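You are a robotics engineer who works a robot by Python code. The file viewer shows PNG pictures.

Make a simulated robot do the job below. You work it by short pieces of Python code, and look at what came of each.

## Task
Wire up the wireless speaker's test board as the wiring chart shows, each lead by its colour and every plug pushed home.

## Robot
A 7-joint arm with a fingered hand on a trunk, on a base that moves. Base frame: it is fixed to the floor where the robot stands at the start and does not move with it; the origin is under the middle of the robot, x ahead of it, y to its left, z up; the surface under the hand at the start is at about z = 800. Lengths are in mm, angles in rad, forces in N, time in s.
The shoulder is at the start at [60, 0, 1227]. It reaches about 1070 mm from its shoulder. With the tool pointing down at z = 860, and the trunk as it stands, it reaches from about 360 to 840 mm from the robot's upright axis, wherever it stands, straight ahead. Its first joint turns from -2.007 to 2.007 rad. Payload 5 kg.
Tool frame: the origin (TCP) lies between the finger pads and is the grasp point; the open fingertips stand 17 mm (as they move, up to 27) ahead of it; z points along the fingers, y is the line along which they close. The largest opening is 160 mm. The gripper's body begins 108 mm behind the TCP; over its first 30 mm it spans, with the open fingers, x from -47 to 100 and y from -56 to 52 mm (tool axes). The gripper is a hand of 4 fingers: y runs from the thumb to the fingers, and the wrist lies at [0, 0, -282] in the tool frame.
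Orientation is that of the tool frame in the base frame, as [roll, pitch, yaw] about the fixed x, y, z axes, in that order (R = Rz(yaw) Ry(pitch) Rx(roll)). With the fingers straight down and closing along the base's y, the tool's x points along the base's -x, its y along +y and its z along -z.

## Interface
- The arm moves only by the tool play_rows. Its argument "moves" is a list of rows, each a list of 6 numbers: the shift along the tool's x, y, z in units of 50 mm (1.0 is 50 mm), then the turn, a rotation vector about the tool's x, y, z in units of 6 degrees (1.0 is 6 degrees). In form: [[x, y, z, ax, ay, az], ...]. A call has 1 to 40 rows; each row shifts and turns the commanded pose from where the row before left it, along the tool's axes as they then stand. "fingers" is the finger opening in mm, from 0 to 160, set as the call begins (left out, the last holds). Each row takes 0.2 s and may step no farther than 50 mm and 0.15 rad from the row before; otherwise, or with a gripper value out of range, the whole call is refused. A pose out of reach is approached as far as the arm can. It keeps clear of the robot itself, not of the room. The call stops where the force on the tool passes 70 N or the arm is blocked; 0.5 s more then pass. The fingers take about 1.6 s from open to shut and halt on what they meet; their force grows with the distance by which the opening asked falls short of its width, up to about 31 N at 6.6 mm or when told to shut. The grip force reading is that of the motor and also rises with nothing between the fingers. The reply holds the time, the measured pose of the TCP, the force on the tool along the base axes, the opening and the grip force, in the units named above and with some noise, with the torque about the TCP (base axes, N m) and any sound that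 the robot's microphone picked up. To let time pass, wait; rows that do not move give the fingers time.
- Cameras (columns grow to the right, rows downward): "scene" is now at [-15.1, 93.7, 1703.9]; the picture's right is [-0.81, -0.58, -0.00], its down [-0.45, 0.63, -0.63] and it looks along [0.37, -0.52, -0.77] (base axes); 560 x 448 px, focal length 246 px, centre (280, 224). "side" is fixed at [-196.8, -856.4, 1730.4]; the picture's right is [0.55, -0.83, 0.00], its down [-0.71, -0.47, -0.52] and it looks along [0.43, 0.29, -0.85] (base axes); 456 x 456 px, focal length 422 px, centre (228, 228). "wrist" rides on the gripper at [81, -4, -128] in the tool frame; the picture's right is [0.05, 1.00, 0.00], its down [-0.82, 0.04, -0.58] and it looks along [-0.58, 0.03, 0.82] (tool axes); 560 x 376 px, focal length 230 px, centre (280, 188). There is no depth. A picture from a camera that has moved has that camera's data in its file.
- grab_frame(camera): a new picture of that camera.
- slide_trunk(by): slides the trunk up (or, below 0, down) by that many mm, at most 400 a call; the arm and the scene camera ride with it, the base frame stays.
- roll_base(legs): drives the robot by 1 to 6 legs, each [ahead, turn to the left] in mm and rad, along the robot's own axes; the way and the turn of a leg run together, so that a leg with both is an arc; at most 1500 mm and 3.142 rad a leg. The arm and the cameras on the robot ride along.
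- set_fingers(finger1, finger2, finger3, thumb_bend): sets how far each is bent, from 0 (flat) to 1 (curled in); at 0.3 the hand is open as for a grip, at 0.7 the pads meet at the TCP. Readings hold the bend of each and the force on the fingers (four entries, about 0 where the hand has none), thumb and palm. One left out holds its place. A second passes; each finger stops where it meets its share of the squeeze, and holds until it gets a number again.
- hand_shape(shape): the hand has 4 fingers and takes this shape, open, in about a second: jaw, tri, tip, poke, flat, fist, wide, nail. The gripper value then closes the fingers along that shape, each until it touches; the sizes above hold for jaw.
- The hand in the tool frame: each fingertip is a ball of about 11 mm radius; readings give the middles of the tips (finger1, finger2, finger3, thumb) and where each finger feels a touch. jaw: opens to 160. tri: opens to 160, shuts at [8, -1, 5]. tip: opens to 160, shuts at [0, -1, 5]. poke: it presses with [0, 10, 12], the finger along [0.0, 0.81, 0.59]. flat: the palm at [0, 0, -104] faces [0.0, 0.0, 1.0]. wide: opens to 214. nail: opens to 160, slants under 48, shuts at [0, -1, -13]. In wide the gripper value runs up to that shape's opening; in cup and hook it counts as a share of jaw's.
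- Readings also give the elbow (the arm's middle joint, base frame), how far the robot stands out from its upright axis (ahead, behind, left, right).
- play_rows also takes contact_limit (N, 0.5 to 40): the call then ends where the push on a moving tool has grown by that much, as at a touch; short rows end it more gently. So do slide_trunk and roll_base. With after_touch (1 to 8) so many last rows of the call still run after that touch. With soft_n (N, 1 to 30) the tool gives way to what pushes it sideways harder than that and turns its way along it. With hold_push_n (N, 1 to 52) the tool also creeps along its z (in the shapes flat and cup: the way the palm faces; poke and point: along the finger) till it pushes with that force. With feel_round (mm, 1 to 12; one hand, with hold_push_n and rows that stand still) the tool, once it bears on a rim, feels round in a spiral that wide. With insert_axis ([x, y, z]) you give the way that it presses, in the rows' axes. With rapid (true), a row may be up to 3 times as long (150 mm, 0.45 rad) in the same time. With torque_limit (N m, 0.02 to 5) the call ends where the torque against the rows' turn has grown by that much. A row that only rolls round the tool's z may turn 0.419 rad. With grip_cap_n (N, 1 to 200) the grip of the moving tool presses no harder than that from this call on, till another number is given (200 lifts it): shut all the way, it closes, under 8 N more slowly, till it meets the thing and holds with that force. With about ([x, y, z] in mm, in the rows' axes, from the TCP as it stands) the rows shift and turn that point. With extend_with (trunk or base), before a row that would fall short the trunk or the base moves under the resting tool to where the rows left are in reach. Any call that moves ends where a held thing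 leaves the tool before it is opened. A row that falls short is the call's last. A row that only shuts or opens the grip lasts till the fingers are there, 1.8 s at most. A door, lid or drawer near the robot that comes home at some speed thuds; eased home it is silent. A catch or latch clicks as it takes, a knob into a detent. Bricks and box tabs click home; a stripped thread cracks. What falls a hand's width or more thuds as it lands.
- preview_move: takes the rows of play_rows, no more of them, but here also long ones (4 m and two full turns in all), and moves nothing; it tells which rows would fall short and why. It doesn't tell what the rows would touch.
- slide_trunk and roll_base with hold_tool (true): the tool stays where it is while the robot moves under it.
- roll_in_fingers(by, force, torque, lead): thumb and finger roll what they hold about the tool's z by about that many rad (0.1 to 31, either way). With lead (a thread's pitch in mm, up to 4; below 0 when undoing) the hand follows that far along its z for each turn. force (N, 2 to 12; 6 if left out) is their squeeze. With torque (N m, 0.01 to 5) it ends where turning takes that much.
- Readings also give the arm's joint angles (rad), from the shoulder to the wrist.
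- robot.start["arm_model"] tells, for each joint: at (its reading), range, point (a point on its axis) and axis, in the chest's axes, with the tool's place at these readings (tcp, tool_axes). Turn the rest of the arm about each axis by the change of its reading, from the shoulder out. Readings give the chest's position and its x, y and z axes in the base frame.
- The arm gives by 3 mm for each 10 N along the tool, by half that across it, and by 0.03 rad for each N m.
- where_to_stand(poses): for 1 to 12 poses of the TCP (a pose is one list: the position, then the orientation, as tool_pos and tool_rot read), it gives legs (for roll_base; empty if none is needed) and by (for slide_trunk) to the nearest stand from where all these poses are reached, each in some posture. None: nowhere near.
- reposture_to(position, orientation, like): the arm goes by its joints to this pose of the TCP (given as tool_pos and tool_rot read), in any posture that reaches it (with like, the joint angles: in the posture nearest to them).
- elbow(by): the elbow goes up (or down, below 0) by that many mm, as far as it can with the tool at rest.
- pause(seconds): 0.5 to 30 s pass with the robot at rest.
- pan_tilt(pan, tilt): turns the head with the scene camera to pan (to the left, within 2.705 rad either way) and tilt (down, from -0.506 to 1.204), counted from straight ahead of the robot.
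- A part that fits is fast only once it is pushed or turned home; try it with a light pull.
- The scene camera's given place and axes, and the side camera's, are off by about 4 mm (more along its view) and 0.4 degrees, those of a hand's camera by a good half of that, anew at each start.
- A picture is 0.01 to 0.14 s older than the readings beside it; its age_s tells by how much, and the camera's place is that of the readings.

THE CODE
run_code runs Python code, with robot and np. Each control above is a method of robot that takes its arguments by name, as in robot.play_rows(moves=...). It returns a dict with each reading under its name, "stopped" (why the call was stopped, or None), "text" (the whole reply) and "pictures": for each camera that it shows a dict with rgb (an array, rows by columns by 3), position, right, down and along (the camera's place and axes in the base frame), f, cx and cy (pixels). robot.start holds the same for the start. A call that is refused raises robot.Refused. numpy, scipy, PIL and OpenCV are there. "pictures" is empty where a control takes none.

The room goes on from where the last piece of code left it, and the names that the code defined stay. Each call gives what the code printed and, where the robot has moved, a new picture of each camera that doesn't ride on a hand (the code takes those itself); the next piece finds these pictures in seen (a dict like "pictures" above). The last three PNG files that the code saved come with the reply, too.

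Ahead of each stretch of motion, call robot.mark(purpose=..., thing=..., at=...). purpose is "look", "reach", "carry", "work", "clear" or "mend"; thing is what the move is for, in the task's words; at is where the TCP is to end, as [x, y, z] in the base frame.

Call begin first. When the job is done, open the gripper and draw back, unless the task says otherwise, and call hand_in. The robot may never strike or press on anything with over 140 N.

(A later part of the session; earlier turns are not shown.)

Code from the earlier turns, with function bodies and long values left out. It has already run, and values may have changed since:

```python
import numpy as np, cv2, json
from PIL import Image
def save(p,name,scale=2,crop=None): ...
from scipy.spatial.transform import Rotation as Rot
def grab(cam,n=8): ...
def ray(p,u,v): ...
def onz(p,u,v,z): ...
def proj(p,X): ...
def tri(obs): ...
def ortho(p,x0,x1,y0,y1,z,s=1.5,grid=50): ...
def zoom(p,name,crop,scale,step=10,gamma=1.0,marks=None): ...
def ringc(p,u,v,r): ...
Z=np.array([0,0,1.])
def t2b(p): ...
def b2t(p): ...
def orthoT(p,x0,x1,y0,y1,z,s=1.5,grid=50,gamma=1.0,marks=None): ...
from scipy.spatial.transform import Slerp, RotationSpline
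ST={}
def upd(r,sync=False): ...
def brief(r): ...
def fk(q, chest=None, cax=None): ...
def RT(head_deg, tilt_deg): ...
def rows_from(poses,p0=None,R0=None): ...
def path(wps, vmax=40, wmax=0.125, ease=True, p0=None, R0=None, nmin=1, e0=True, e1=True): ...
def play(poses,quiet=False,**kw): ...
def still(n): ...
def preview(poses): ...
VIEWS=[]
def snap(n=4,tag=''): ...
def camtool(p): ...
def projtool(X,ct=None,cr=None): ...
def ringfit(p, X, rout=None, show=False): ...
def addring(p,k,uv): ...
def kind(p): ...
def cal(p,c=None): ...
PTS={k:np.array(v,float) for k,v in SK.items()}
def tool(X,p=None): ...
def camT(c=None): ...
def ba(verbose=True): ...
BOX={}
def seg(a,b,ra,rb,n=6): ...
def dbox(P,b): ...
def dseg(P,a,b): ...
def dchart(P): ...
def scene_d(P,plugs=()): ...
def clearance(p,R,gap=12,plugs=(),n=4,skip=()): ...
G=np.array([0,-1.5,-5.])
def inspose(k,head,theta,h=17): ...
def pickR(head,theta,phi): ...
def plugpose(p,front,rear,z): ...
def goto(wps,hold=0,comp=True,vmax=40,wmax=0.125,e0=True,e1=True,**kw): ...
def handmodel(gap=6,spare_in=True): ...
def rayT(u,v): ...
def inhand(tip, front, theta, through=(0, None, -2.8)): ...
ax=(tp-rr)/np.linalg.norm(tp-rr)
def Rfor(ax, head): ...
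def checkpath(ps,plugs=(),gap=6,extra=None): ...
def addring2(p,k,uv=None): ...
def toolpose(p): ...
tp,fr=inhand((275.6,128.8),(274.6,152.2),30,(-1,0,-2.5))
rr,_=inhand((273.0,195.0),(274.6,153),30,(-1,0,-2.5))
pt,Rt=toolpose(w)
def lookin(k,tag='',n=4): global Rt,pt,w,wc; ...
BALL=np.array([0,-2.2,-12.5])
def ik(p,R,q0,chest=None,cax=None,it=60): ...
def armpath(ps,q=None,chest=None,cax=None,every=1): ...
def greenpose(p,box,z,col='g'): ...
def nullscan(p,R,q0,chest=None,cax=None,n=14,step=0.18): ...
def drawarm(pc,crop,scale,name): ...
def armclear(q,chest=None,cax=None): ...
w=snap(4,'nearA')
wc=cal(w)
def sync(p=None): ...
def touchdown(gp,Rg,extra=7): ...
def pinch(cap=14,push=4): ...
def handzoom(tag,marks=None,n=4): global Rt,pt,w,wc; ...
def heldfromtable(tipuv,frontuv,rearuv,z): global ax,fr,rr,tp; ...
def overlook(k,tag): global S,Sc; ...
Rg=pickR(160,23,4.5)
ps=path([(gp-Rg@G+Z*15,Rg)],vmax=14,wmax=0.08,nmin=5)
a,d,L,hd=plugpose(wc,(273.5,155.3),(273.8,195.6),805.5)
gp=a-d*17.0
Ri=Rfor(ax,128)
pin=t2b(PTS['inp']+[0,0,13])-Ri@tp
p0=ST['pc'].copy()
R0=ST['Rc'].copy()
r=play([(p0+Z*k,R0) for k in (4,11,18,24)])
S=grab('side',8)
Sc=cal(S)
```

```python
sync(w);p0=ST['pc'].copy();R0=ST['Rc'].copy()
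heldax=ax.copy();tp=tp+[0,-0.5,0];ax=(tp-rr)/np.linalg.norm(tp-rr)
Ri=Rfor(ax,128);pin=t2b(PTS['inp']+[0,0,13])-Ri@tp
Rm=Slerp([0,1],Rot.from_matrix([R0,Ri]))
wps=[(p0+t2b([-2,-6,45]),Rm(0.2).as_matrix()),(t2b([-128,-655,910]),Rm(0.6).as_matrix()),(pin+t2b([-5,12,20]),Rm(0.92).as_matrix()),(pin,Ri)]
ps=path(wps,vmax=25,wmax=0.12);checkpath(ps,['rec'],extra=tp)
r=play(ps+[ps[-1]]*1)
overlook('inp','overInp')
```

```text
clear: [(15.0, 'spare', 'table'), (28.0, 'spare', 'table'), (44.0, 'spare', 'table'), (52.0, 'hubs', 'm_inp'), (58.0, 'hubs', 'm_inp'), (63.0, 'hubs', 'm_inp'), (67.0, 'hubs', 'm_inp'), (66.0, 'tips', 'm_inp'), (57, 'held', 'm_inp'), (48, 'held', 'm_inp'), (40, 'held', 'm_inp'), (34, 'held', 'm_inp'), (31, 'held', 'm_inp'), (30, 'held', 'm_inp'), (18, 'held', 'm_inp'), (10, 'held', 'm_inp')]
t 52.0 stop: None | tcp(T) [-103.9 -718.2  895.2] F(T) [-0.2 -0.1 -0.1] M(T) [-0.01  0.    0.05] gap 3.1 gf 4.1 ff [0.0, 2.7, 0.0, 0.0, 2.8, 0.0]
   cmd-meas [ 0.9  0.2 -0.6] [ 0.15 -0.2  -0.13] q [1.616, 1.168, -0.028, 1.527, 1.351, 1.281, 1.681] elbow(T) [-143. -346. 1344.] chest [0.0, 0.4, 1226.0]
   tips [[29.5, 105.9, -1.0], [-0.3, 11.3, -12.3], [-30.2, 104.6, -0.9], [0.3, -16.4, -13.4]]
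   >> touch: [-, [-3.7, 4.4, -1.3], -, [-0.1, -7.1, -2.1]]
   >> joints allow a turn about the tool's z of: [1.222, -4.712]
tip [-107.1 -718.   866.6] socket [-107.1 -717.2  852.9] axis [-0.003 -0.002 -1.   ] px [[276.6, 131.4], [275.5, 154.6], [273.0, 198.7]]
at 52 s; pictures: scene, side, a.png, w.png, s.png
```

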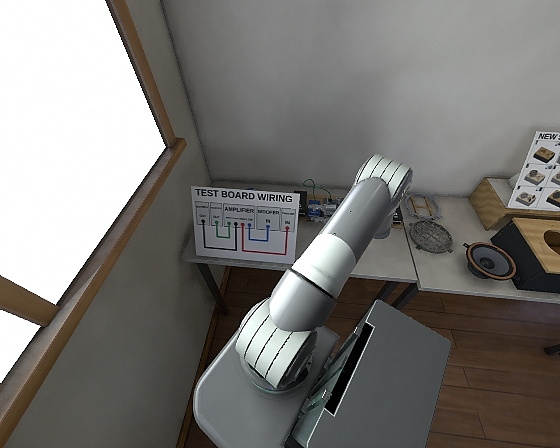

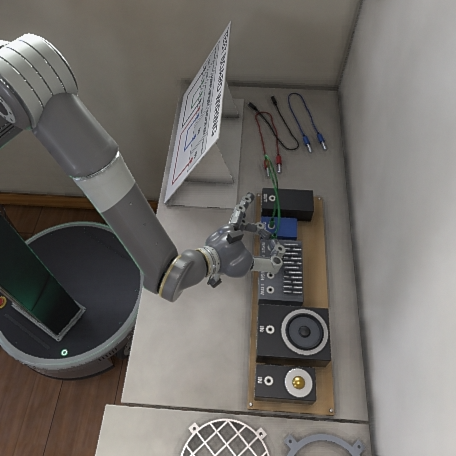

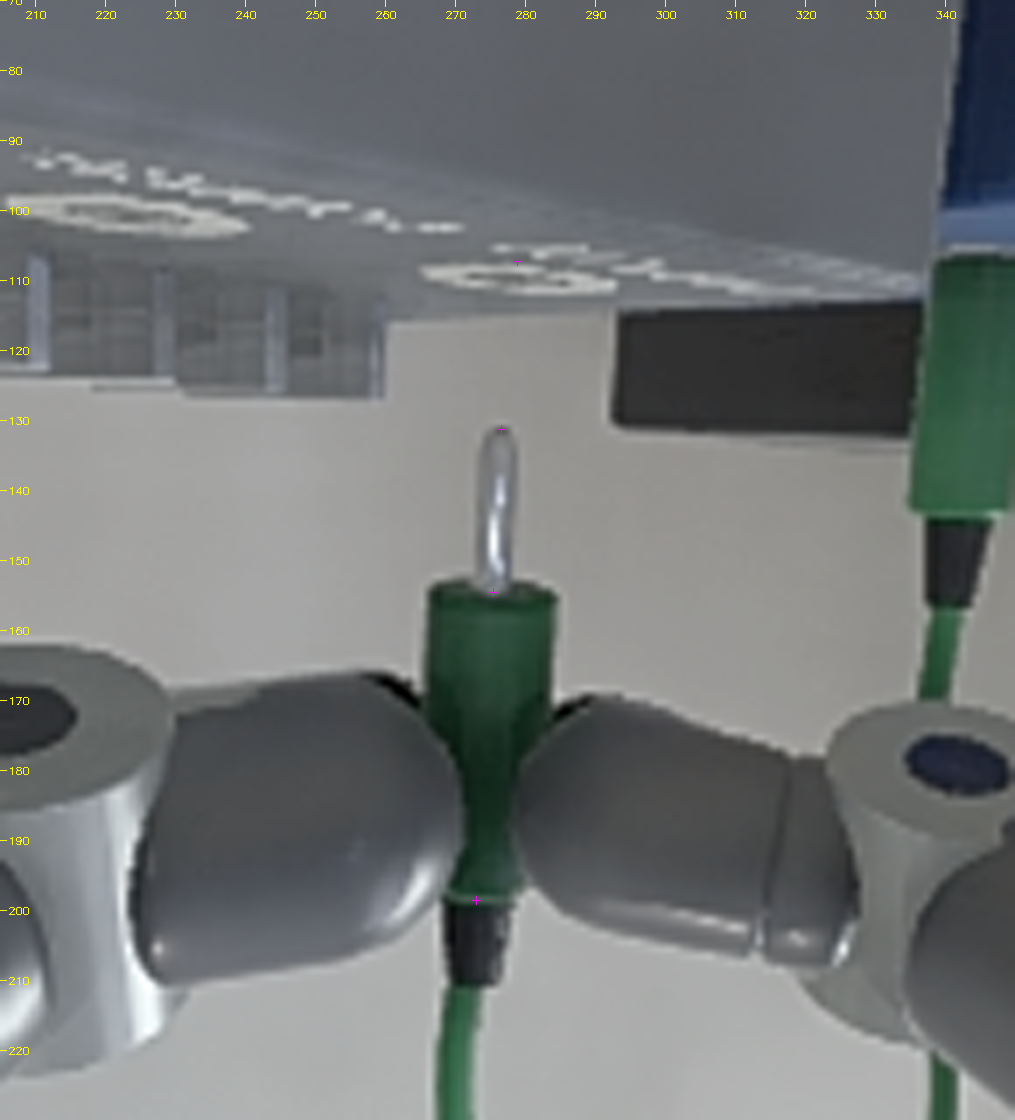

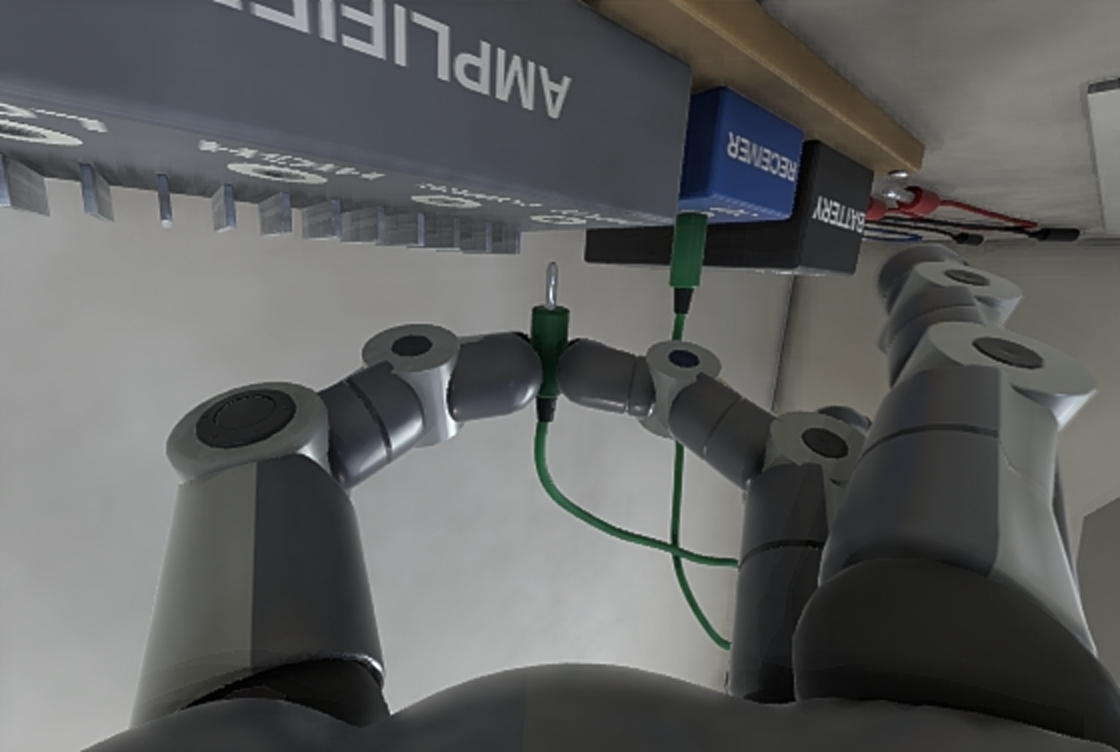

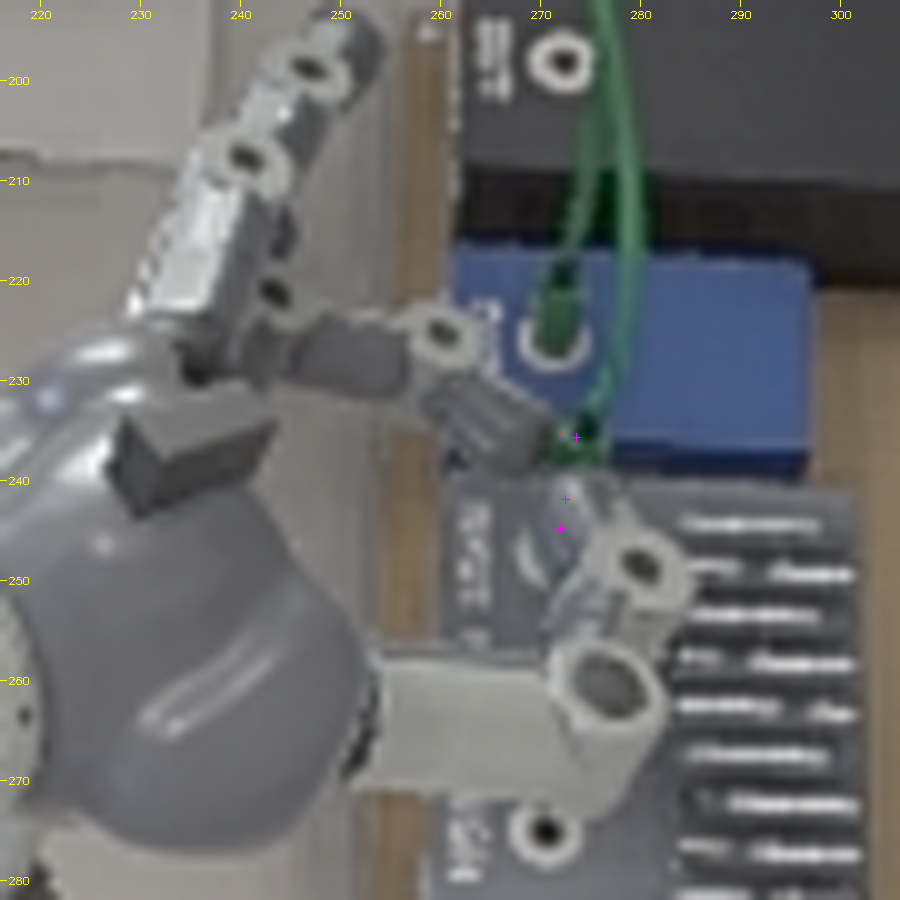

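```python
w=snap(16,'overInp');wc=cal(w);pt,Rt=toolpose(w)
def outline(fr_,ax_,dims):
    # circles of the plug in the tool frame: dims=(pin len, pin r, body len, body r, relief len, relief r)
    pl,pr,bl,br,rl,rr_=dims
    e1=np.cross(ax_,[0,0,1.]);e1/=np.linalg.norm(e1);e2=np.cross(ax_,e1);t=np.linspace(0,2*np.pi,60)
    out=[]
    for s_,r_ in ((pl-pr,pr),(0,br),(-bl,br),(-bl-rl,rr_)):
        out.append(fr_+ax_*s_+r_*(np.outer(np.cos(t),e1)+np.outer(np.sin(t),e2)))
    out.append((fr_+ax_*pl)[None].repeat(2,0))
    return out
DG=(14.2,1.75,28,5.6,9,2.6)
def rotplug(delta,t,slide=0,cross=None):
    c=fr-ax*15 if cross is None else cross
    Rr=Rot.from_rotvec([0,np.radians(delta),0]).as_matrix();a2_=Rr@ax;n=np.array([-a2_[2],0,a2_[0]])
    return c+Rr@(fr-c)+n*t+a2_*slide,a2_
def drawplug(p,f_,a_,dims,crop=(255,122,295,220),scale=11,gamma=0.6):
    im=zoom(p,None,crop,scale,0,gamma)
    for c in outline(f_,a_,dims):
        uv=(projtool(c,*camT())-crop[:2])*scale
        for q_ in uv[::2]: cv2.circle(im,(int(q_[0]),int(q_[1])),1,(255,0,255),-1)
    return im
vl=[v for v in VIEWS if v['tag']=='gripA2'][0]
ims=[drawplug(vl,*rotplug(0,0),DG)]+[drawplug(w,*rotplug(de,t_,sl),DG) for de,t_,sl in ((0,1,0.4),(7,1,0.4))]
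Image.fromarray(np.hstack(ims)).save('a.png')
Image.fromarray(np.hstack([zoom(v,None,(255,122,295,220),11,0,0.6) for v in (vl,[v for v in VIEWS if v['tag']=='liftA'][0],w)])).save('b.png')
```

```text
at 52 s; pictures: a.png, b.png
```

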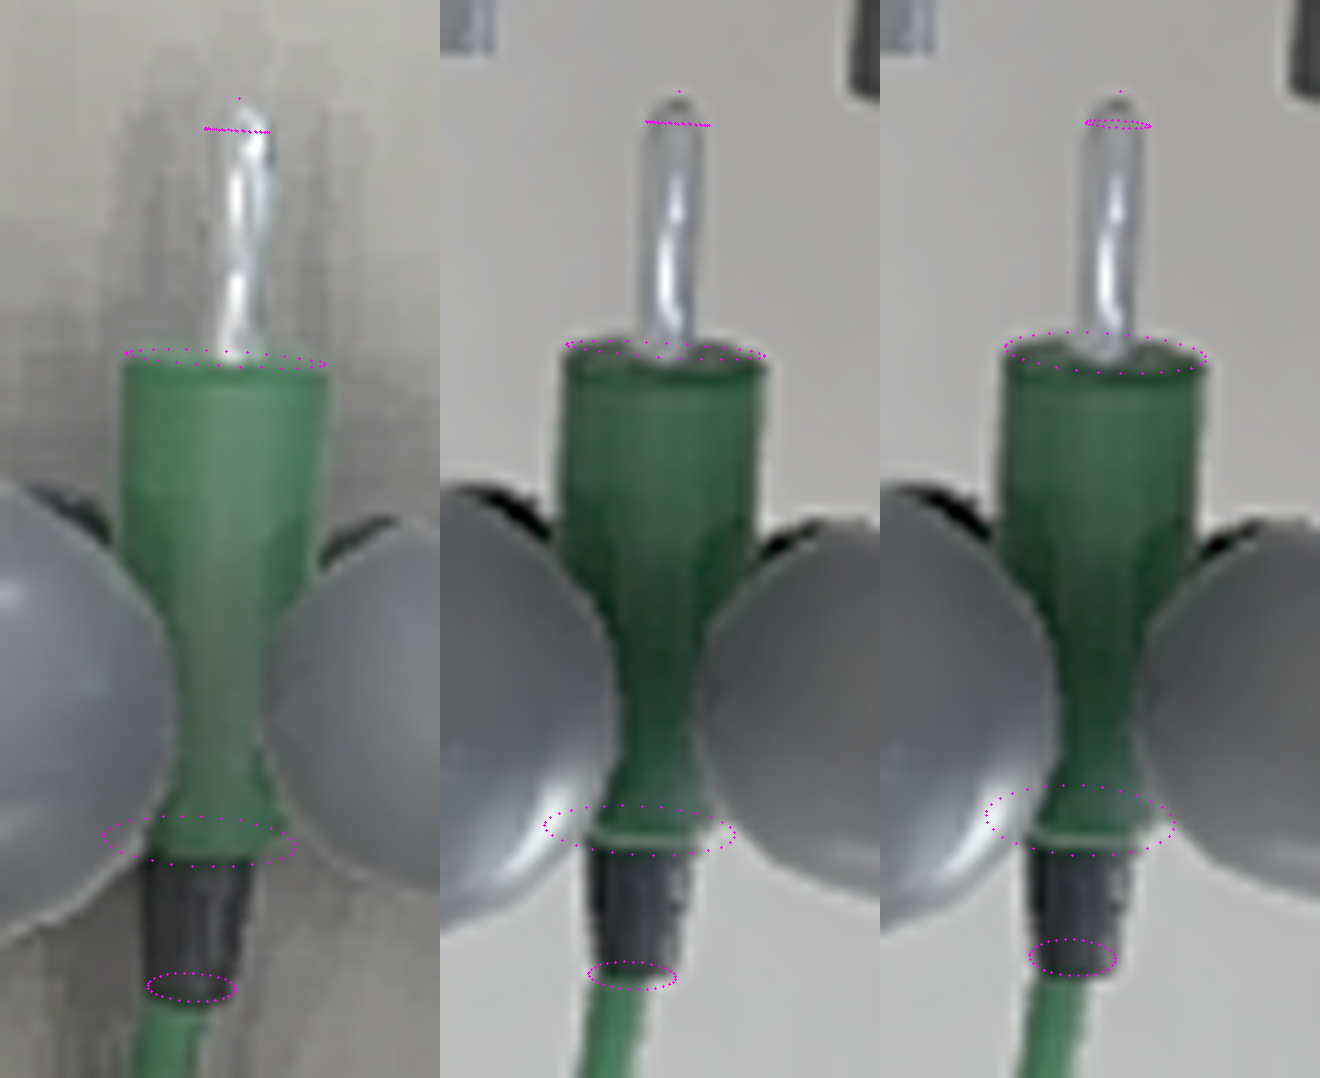

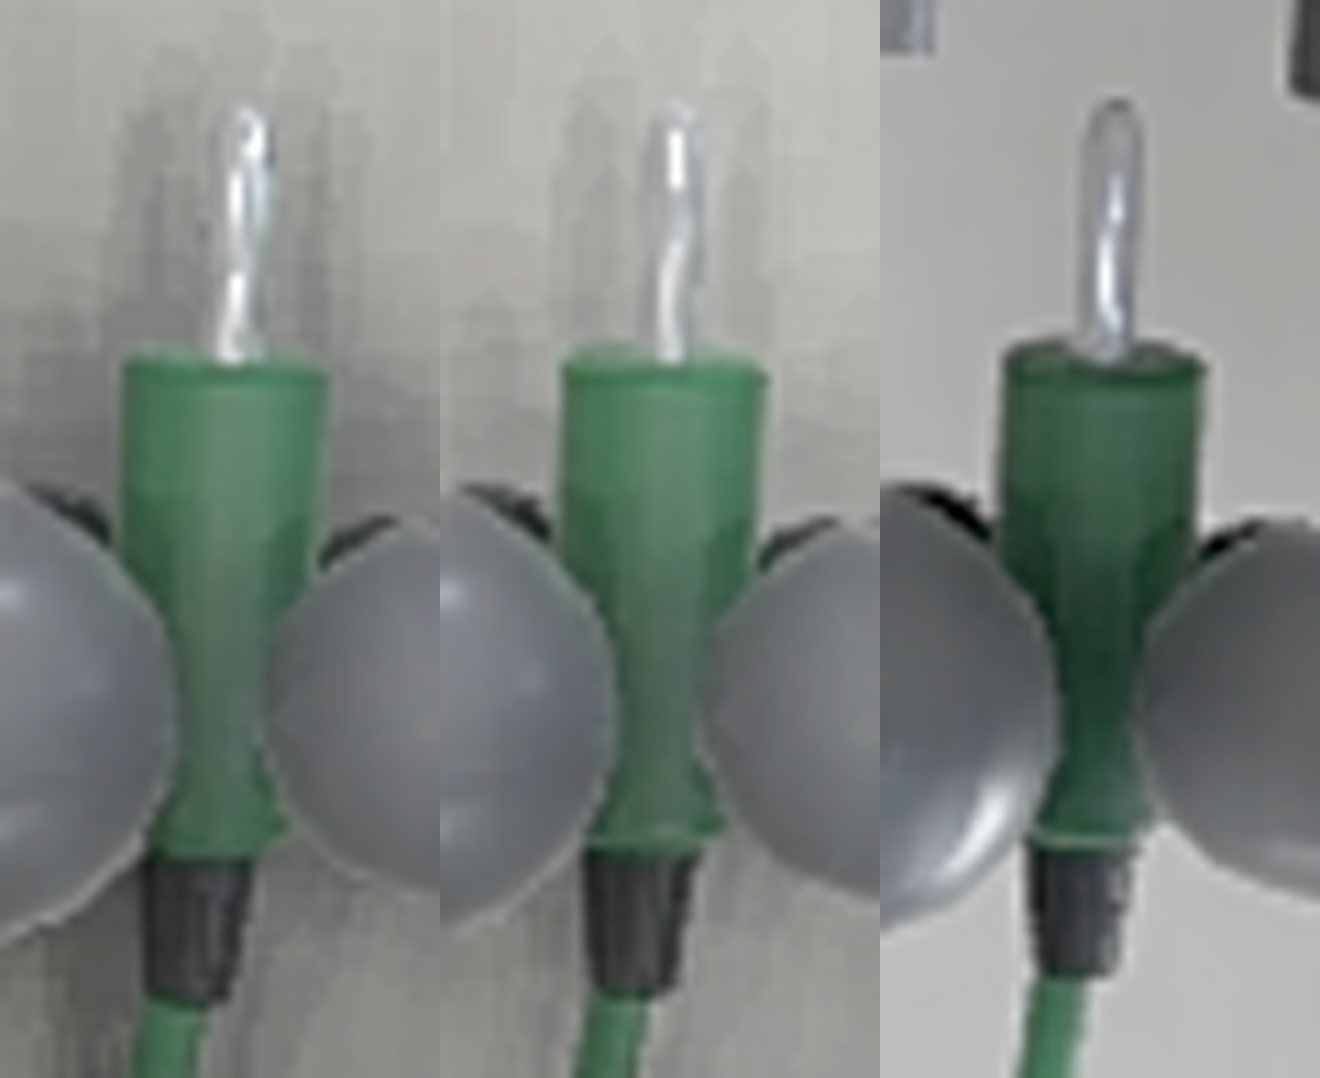

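```python
for k,uv in {'inp':(279,109.7),'pow':(222.5,100.7),'high':(139,86.5)}.items(): print(k,addring2(w,k,uv).round(2))
ba();wc=cal(w)
for k in BOX: BOX[k][5]=PTS[k][2]
def enter(k,f_,a_,pinlen,cross,Rfin,depth=8.5,limit=4,**kw):
    # tip to the mouth, then the pinch moves over the socket while the pin sinks
    tip=f_+a_*pinlen;s_=t2b(PTS[k]);p0=ST['pc'].copy();R0=ST['Rc'].copy()
    def at(z,fr_up):
        pa=s_+Z*z-Rfin@tip
        cw=pa+Rfin@cross;off=(s_-cw)*[1,1,0]
        return (pa+off*fr_up,Rfin)
    ps=path([at(4,0)],vmax=4,wmax=0.04,ease=False)+[at(2,0),at(0.5,0),at(-1,0),at(-2.5,0.3),at(-4,0.7)]+[at(z,1) for z in np.arange(-5.5,-depth-0.01,-1.5)]
    return play(ps,contact_limit=limit,**kw)
f_,a_=rotplug(7,1,0.2);cross=f_-a_*15
print('theta',np.degrees(np.arctan2(a_[2],a_[0])))
_,amid=rotplug(3,0);Ri=Rfor(amid,128)
print(clearance(t2b(PTS['inp']+[0,0,4])-Ri@f_,Ri,6,['rec'],4))
robot.mark(purpose='work',thing='green plug into amplifier INPUT',at=list(t2b(PTS['inp'])-Ri@f_))
sync(w)
r=enter('inp',f_,a_,14.2,cross,Ri,depth=10)
fr=f_;tp=f_+a_*14.2
lookin('inp')
```

```text
inp [279.51 109.95]
pow [223.55 100.56]
high [138.33  86.54]
chi2 34.5 n 64
wrist [ 0.55 -0.44  3.45 -0.04  0.28  0.25] [0.31 0.35 0.28 0.07 0.07 0.1 ]
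side [-0.73 -0.29  1.1  -0.08 -0.07  0.01] [3.33 3.23 2.17 0.18 0.19 0.2 ]
scene [-0.03 -0.21  0.87  0.01 -0.07 -0.12] [3.56 3.61 3.59 0.19 0.17 0.27]
bat [  30.6 -716.1  861. ] [1.  0.7 1.1]
high [-178.6 -716.5  853.8] [0.2 0.4 0.3]
inp [-107.4 -716.3  853.8] [0.3 0.4 0.3]
low [-214.3 -716.6  853.8] [0.2 0.5 0.3]
pow [-142.8 -716.3  853.8] [0.2 0.4 0.3]
rec [ -41.4 -716.5  843.6] [0.5 0.5 0.4]
twe [-410.  -717.1  856. ] [0.5 0.9 1.1]
woo [-310.4 -716.7  870.1] [0.4 0.8 0.9]
theta 15.876430236657372
[(9.0, 'hubs', 'm_inp'), (11.0, 'hubs', 'fins'), (12.0, 'tips', 'm_inp'), (13.0, 'thumb', 'fins')]
t 55.0 stop: None | tcp(T) [-104.4 -714.4  872.2] F(T) [ 0.3 -0.1  1.4] M(T) [-0.02  0.01 -0.02] gap 3.3 gf 2.8 ff [0.0, 3.0, 0.0, 0.1, 2.9, 0.0]
   cmd-meas [ 0.5 -1.9  1. ] [ 0.06  0.4  -0.06] q [1.66, 1.253, 0.012, 1.475, 1.335, 1.328, 1.623] elbow(T) [-163. -340. 1313.] chest [0.8, 0.9, 1226.5]
   tips [[29.7, 109.1, -2.8], [-0.3, 11.3, -12.3], [-29.3, 109.2, -2.8], [0.5, -16.0, -13.0]]
   >> touch: [-, [-2.2, 4.3, -2.2], -, [0.3, -7.6, -1.5]]
   >> joints allow a turn about the tool's z of: [1.396, -4.712]
tip if unslipped [-107.8 -712.7  842.2] front [-107.3 -713.4  856.4] socket [-107.4 -716.3  853.8]
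at 55 s; pictures: scene, side, a.png
```

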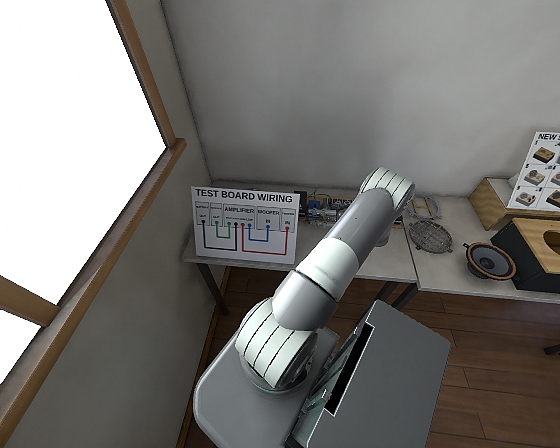

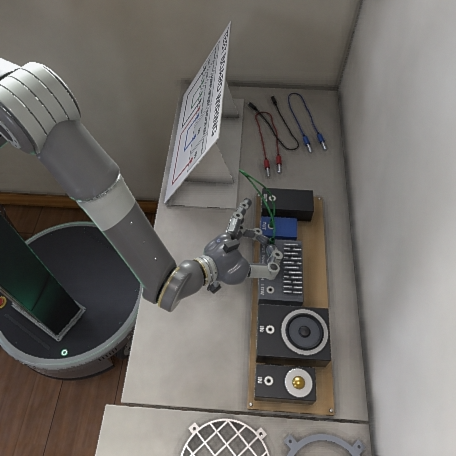

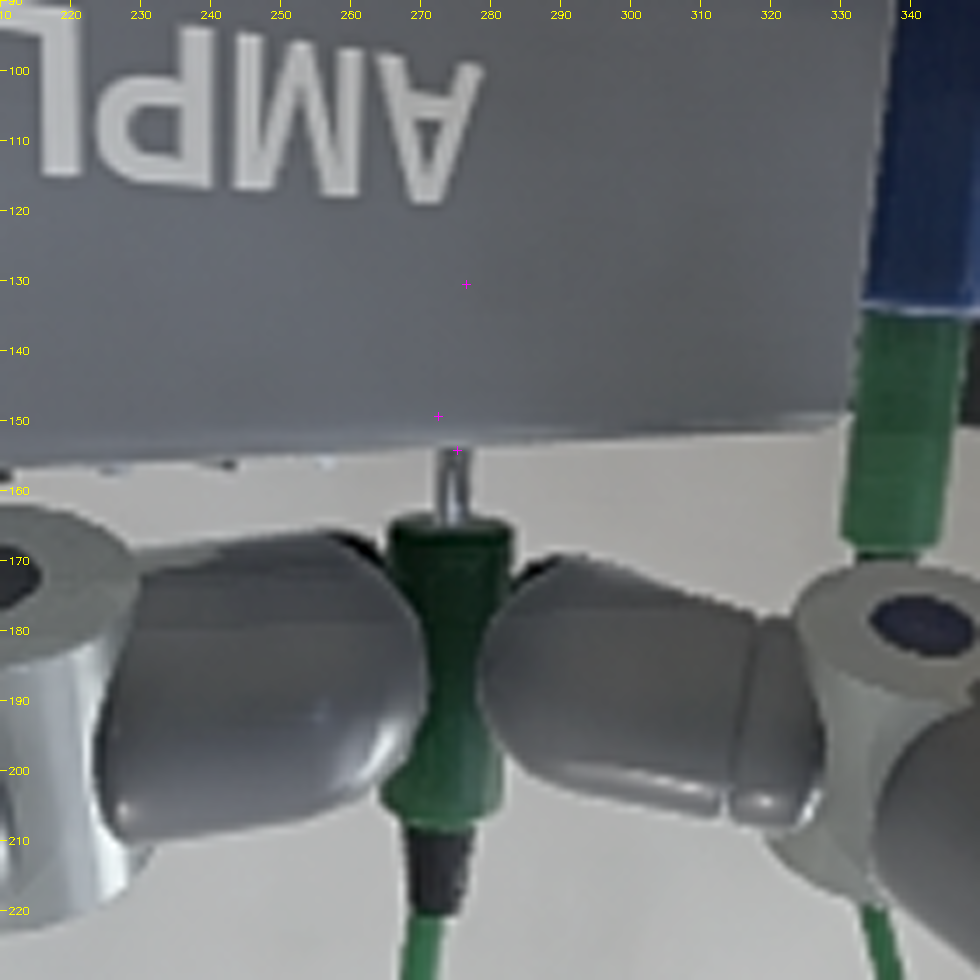

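```python
cr_=np.array([-1,-2.2,-2.0]);off=(t2b(PTS['inp'])-(pt+Rt@cr_))*[1,1,0];print(b2t(off).round(1))
p0=ST['pc'].copy();R0=ST['Rc'].copy()
ps=[(p0+off*f+Z*z,R0) for f,z in ((0.5,0),(1,0),(1,-0.5),(1,-1.5),(1,-2.7),(1,-4),(1,-5))]
r=play(ps,contact_limit=6,grip_cap_n=36)
lookin('inp');print('pinch',b2t(pt+Rt@cr_).round(1))
```

```text
[-1.3 -1.8  0. ]
t 57.0 stop: None | tcp(T) [-106.  -715.3  868.5] F(T) [2.9 4.3 2.8] M(T) [ 0.04 -0.03  0.  ] gap 0.3 gf 31.0 ff [0.0, 28.4, 0.1, 0.0, 23.5, 0.0]
   cmd-meas [ 0.7 -2.9 -0.3] [-0.02  0.51 -0.15] q [1.66, 1.265, 0.009, 1.459, 1.332, 1.33, 1.628] elbow(T) [-161. -346. 1305.] chest [0.5, 1.1, 1227.3]
   tips [[29.8, 94.4, 5.0], [-0.3, 11.3, -12.3], [-29.7, 94.8, 3.3], [0.5, -14.8, -13.5]]
   >> touch: [-, [-0.1, 4.5, -1.4], -, [-2.7, -6.7, -1.6]]
   >> joints allow a turn about the tool's z of: [1.396, -4.712]
tip if unslipped [-108.7 -713.7  838.6] front [-108.2 -714.4  852.7] socket [-107.4 -716.3  853.8]
pinch [-107.  -715.5  869.7]
at 57 s; pictures: scene, side, a.png
```

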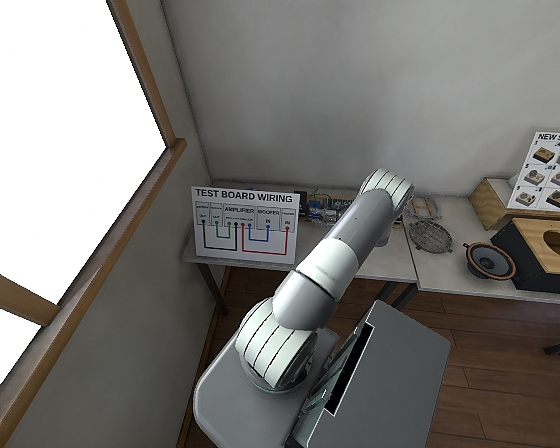

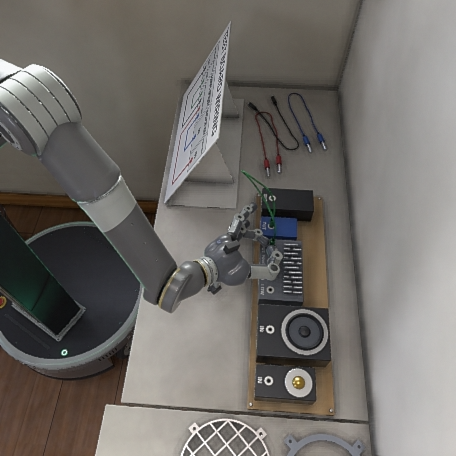

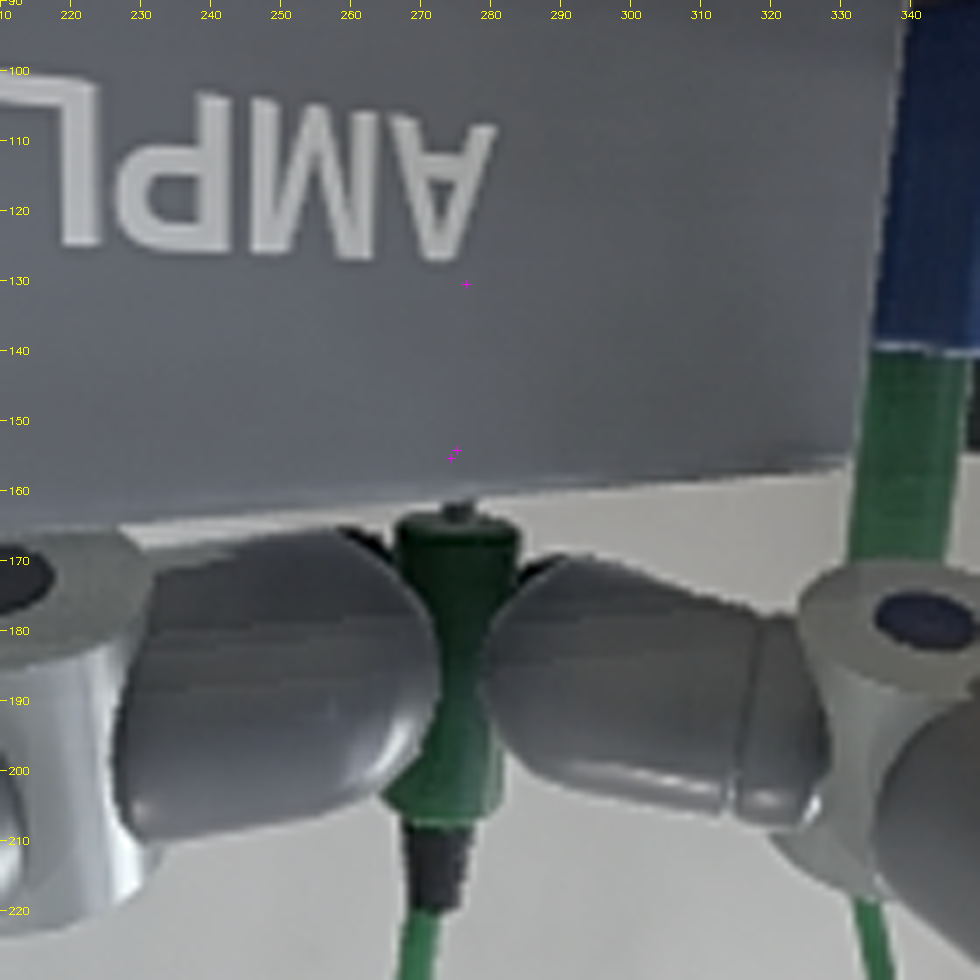

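```python
def axth(th): return np.array([np.cos(np.radians(th)),0,np.sin(np.radians(th))])
def topads(k,head,th,h,opening,unload=(0,0,0),plugs=(),nrows=4):
    R1=Rfor(axth(th),head);tgt=t2b(PTS[k]+[0,0,h])-R1@BALL
    sync();p0=ST['pc'].copy();R0=ST['Rc'].copy()
    print('shift',b2t(tgt-p0).round(1))
    ps=[(p0+t2b(unload),R0),(p0+t2b(unload),R0)]+path([(tgt,R1)],p0=p0+t2b(unload),R0=R0,vmax=6,wmax=0.07,nmin=nrows)
    checkpath(ps,plugs,opening)
    return play(ps,fingers=opening)
r=topads('inp',128,30,5.3+22.5,17,unload=(0.5,1.0,0.3),plugs=['rec'])
lookin('inp');print('ball',b2t(pt+Rt@BALL).round(1))
```

```text
shift [ 5.3 -8.1  7.3]
clear: [(4.0, 'hubs', 'm_inp'), (4.0, 'hubs', 'm_inp'), (5.0, 'hubs', 'm_inp'), (7.0, 'hubs', 'fins'), (7.0, 'hubs', 'fins'), (7.0, 'hubs', 'fins'), (7.0, 'hubs', 'fins')]
t 58.9 stop: None | tcp(T) [-100.  -724.7  874.2] F(T) [-0.4  1.4  0.7] M(T) [-0.01 -0.03  0.01] gap 16.2 gf 0.0 ff [0.0, 0.0, 0.0, 0.1, 0.1, 0.1]
   cmd-meas [1.  1.3 1.1] [-0.13 -0.13 -0.09] q [1.546, 1.159, -0.075, 1.504, 1.358, 1.164, 1.819] elbow(T) [-124. -355. 1345.] chest [0.7, -0.5, 1227.7]
   tips [[29.6, 118.7, -9.8], [-0.1, 19.5, -10.6], [-30.7, 123.6, -14.9], [-0.1, -20.6, -13.4]]
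   >> joints allow a turn about the tool's z of: [1.222, -5.061]
tip if unslipped [-108.  -718.2  845.8] front [-106.  -721.1  859.5] socket [-107.4 -716.3  853.8]
ball [-108.9 -717.1  880.3]
at 59 s; pictures: scene, side, a.png
```

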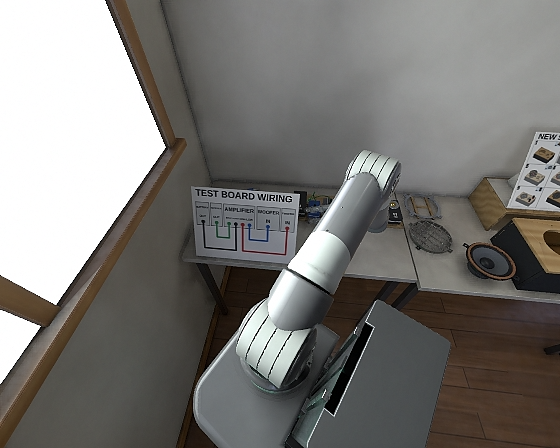

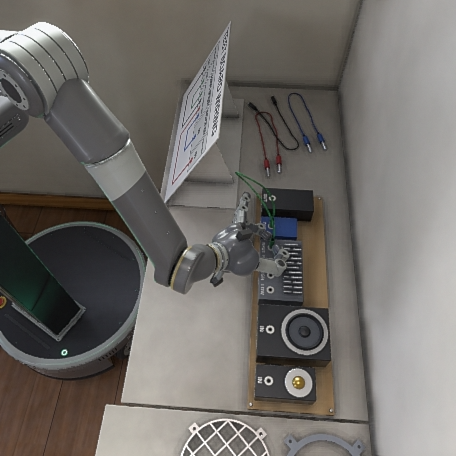

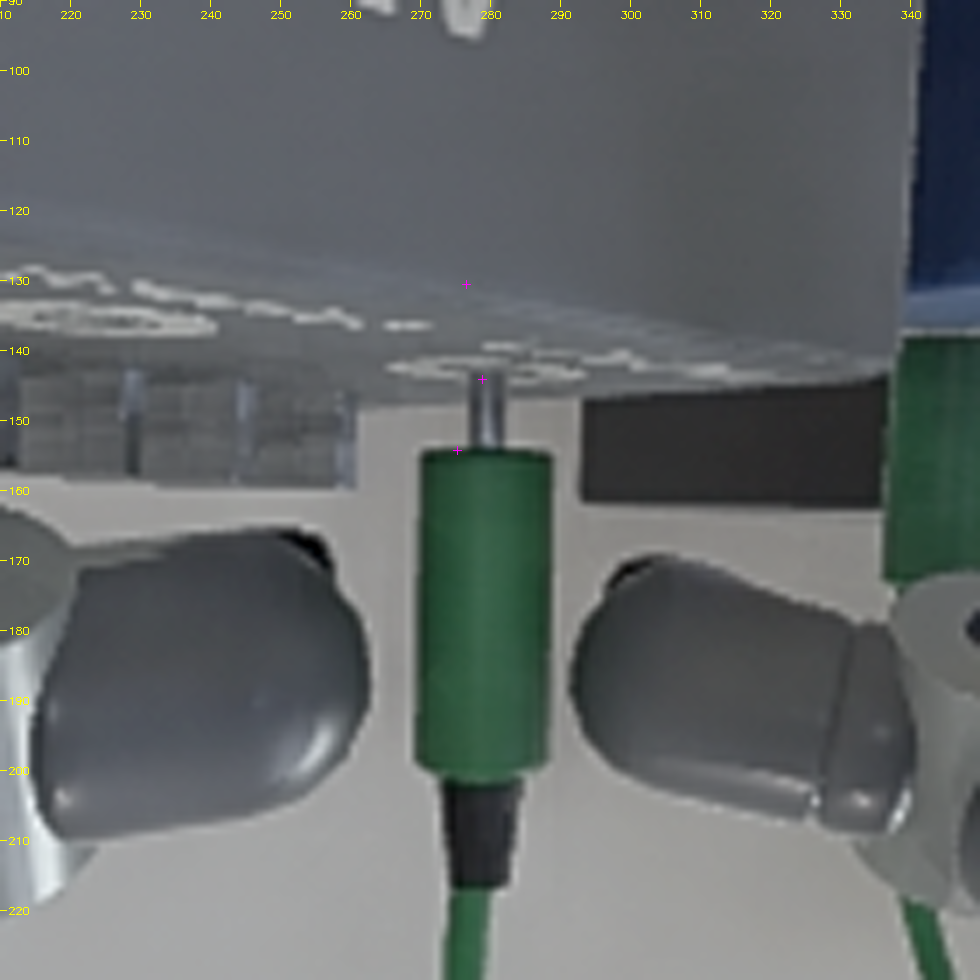

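```python
def pushhome(k,dy=0,force=20,n=5):
    p0=ST['pc'].copy();R0=ST['Rc'].copy()
    r=play([(p0+R0[:,1]*dy,R0)],fingers=0,grip_cap_n=200,quiet=True)
    dn=[float(v) for v in ST['R'].T@-Z]
    r=play(still(n),hold_push_n=force,insert_axis=dn)
    lookin(k);print('ball',b2t(pt+Rt@BALL).round(1));return r
r=pushhome('inp',1.5)
```

```text
t 60.8 stop: None | tcp(T) [ -97.9 -726.7  866.1] F(T) [ 1.8  1.6 13.5] M(T) [0.14 0.06 0.  ] gap 7.4 gf 30.1 ff [0.0, 28.4, 0.0, 0.1, 27.1, 0.0]
   cmd-meas [0. 0. 0.] [0.27 0.01 0.21] q [1.546, 1.183, -0.072, 1.487, 1.368, 1.162, 1.808] elbow(T) [-125. -359. 1339.] chest [0.5, 0.3, 1227.4]
   tips [[30.6, 102.3, 2.0], [-0.6, 13.3, -12.9], [-30.5, 97.2, 4.7], [0.3, -15.2, -16.1]]
   >> mean force: [0.78, 0.7, 9.17]
   >> touch: [-, [0.0, 5.3, -13.1], -, [-0.1, -5.3, -15.9]]
   >> joints allow a turn about the tool's z of: [1.222, -4.887]
   >> heard: snap
tip if unslipped [-106.1 -718.3  837.5] front [-104.1 -721.1  851.3] socket [-107.4 -716.3  853.8]
ball [-107. -717.  872.]
at 61 s; pictures: scene, side, a.png
```

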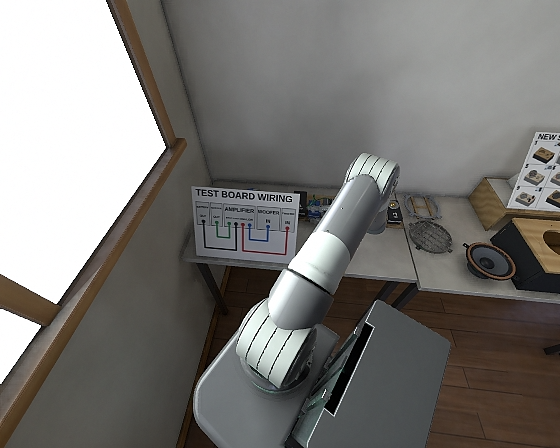

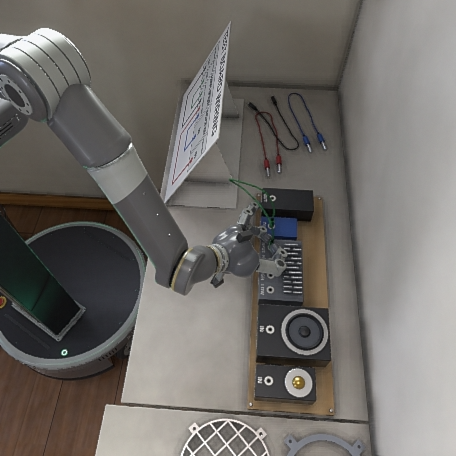

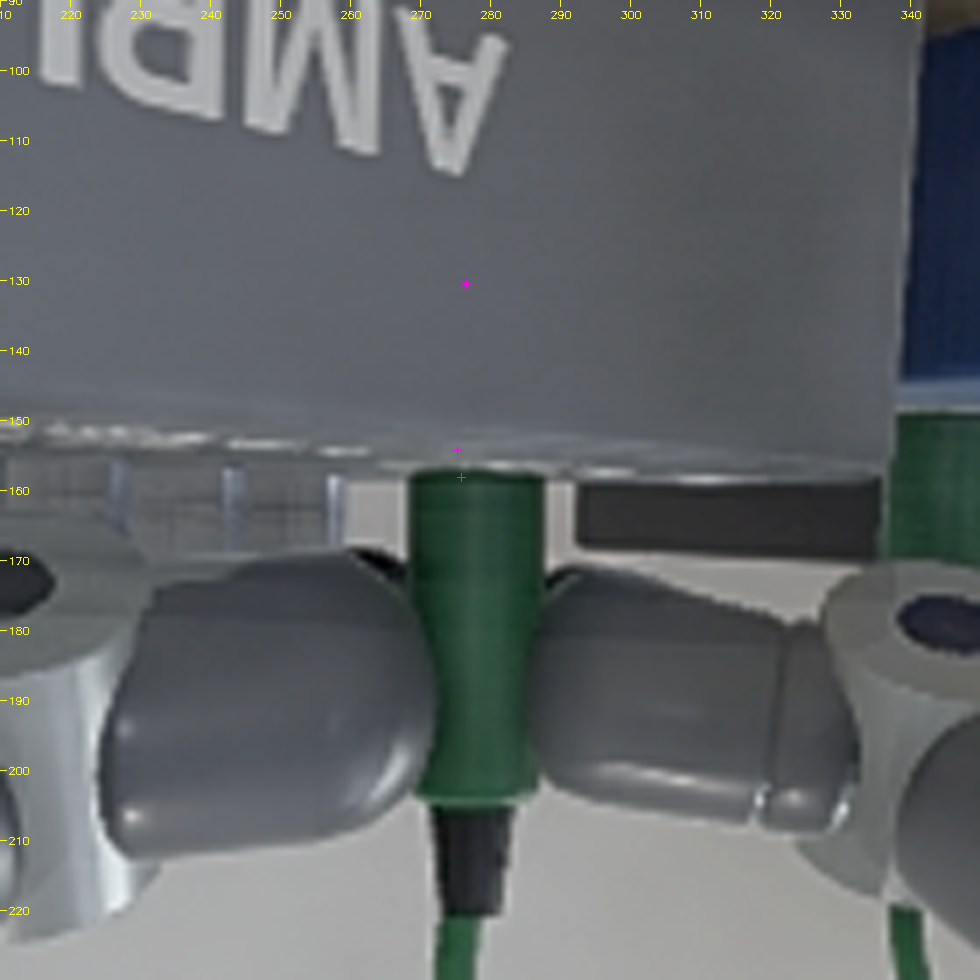

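```python
def withdraw(head,opening=22,dist=60,up=45,extra=None,plugs=()):
    sync();p0=ST['pc'].copy();R0=ST['Rc'].copy()
    ST['pc']=p0-Z*2.0
    back=t2b([np.cos(np.radians(head)),np.sin(np.radians(head)),0])
    ps=[(p0+Z*0.5,R0),(p0+Z*1.0,R0),(p0+Z*2+back*1,R0),(p0+Z*6+back*10,R0),(p0+Z*up*0.4+back*dist*0.5,R0),(p0+Z*up+back*dist,R0)]
    if extra: ps+=path(extra,p0=ps[-1][0],R0=R0,e0=False)
    checkpath(ps,plugs,opening)
    return ps
Rup=RT(165,-15);pup=t2b([-215,-600,1060])
robot.mark(purpose='clear',thing='green plug in amplifier INPUT',at=list(pup))
ps=withdraw(128,extra=[(pup,Rup)],plugs=['rec']);armpath(ps,every=3)
r=play(ps,fingers=22)
w=snap(6,'upGreen');wc=cal(w);save(w,'w.png',2)
S=grab('side',6);Sc=cal(S);zoom(S,'s.png',(200,140,330,300),7,gamma=0.7);
```

```text
clear: [(-1.0, 'hubs', 'fins'), (-1.0, 'hubs', 'fins'), (1.0, 'hubs', 'fins'), (9.0, 'hubs', 'fins'), (24.0, 'hubs', 'm_inp'), (51.0, 'hubs', 'm_inp'), (70.0, 'hubs', 'm_inp'), (87.0, 'spare', 'chart'), (94.0, 'spare', 'chart'), (105.0, 'spare', 'chart'), (120.0, 'spare', 'chart'), (137.0, 'spare', 'chart'), (153.0, 'spare', 'chart'), (170.0, 'spare', 'chart'), (184.0, 'spare', 'chart'), (190.0, 'spare', 'chart')]
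arm: [(119, 'm_woo', np.float64(0.0)), (127, 'm_woo', np.float64(0.0)), (199, 'm_woo', np.float64(0.0)), (264, 'm_woo', np.float64(0.0)), (304, 'chart', np.float64(0.0)), (291, 'wallB', np.float64(0.0))] 
 q end [ 1.32  0.77 -0.47  1.36  0.18  1.46  2.11] elbow [ -39. -310. 1480.] wrist [-285. -581. 1332.]
t 64.6 stop: None | tcp(T) [-214.4 -600.4 1056.2] F(T) [-0.3 -0.3 -0.1] M(T) [-0.02 -0.01 -0.04] gap 23.8 gf 0.0 ff [0.0, 0.1, 0.0, 0.0, 0.1, 0.0]
   cmd-meas [-0.6  0.4  3.8] [-0.19 -0.35 -0.11] q [1.302, 0.777, -0.482, 1.37, 0.19, 1.45, 2.112] elbow(T) [ -35. -313. 1477.] chest [-0.0, -0.7, 1229.1]
   tips [[30.3, 122.5, -13.0], [0.2, 22.3, -12.2], [-29.5, 121.3, -11.6], [0.2, -23.9, -14.2]]
   >> joints allow a turn about the tool's z of: [1.92, -5.585]
at 65 s; pictures: scene, side, w.png, s.png
```

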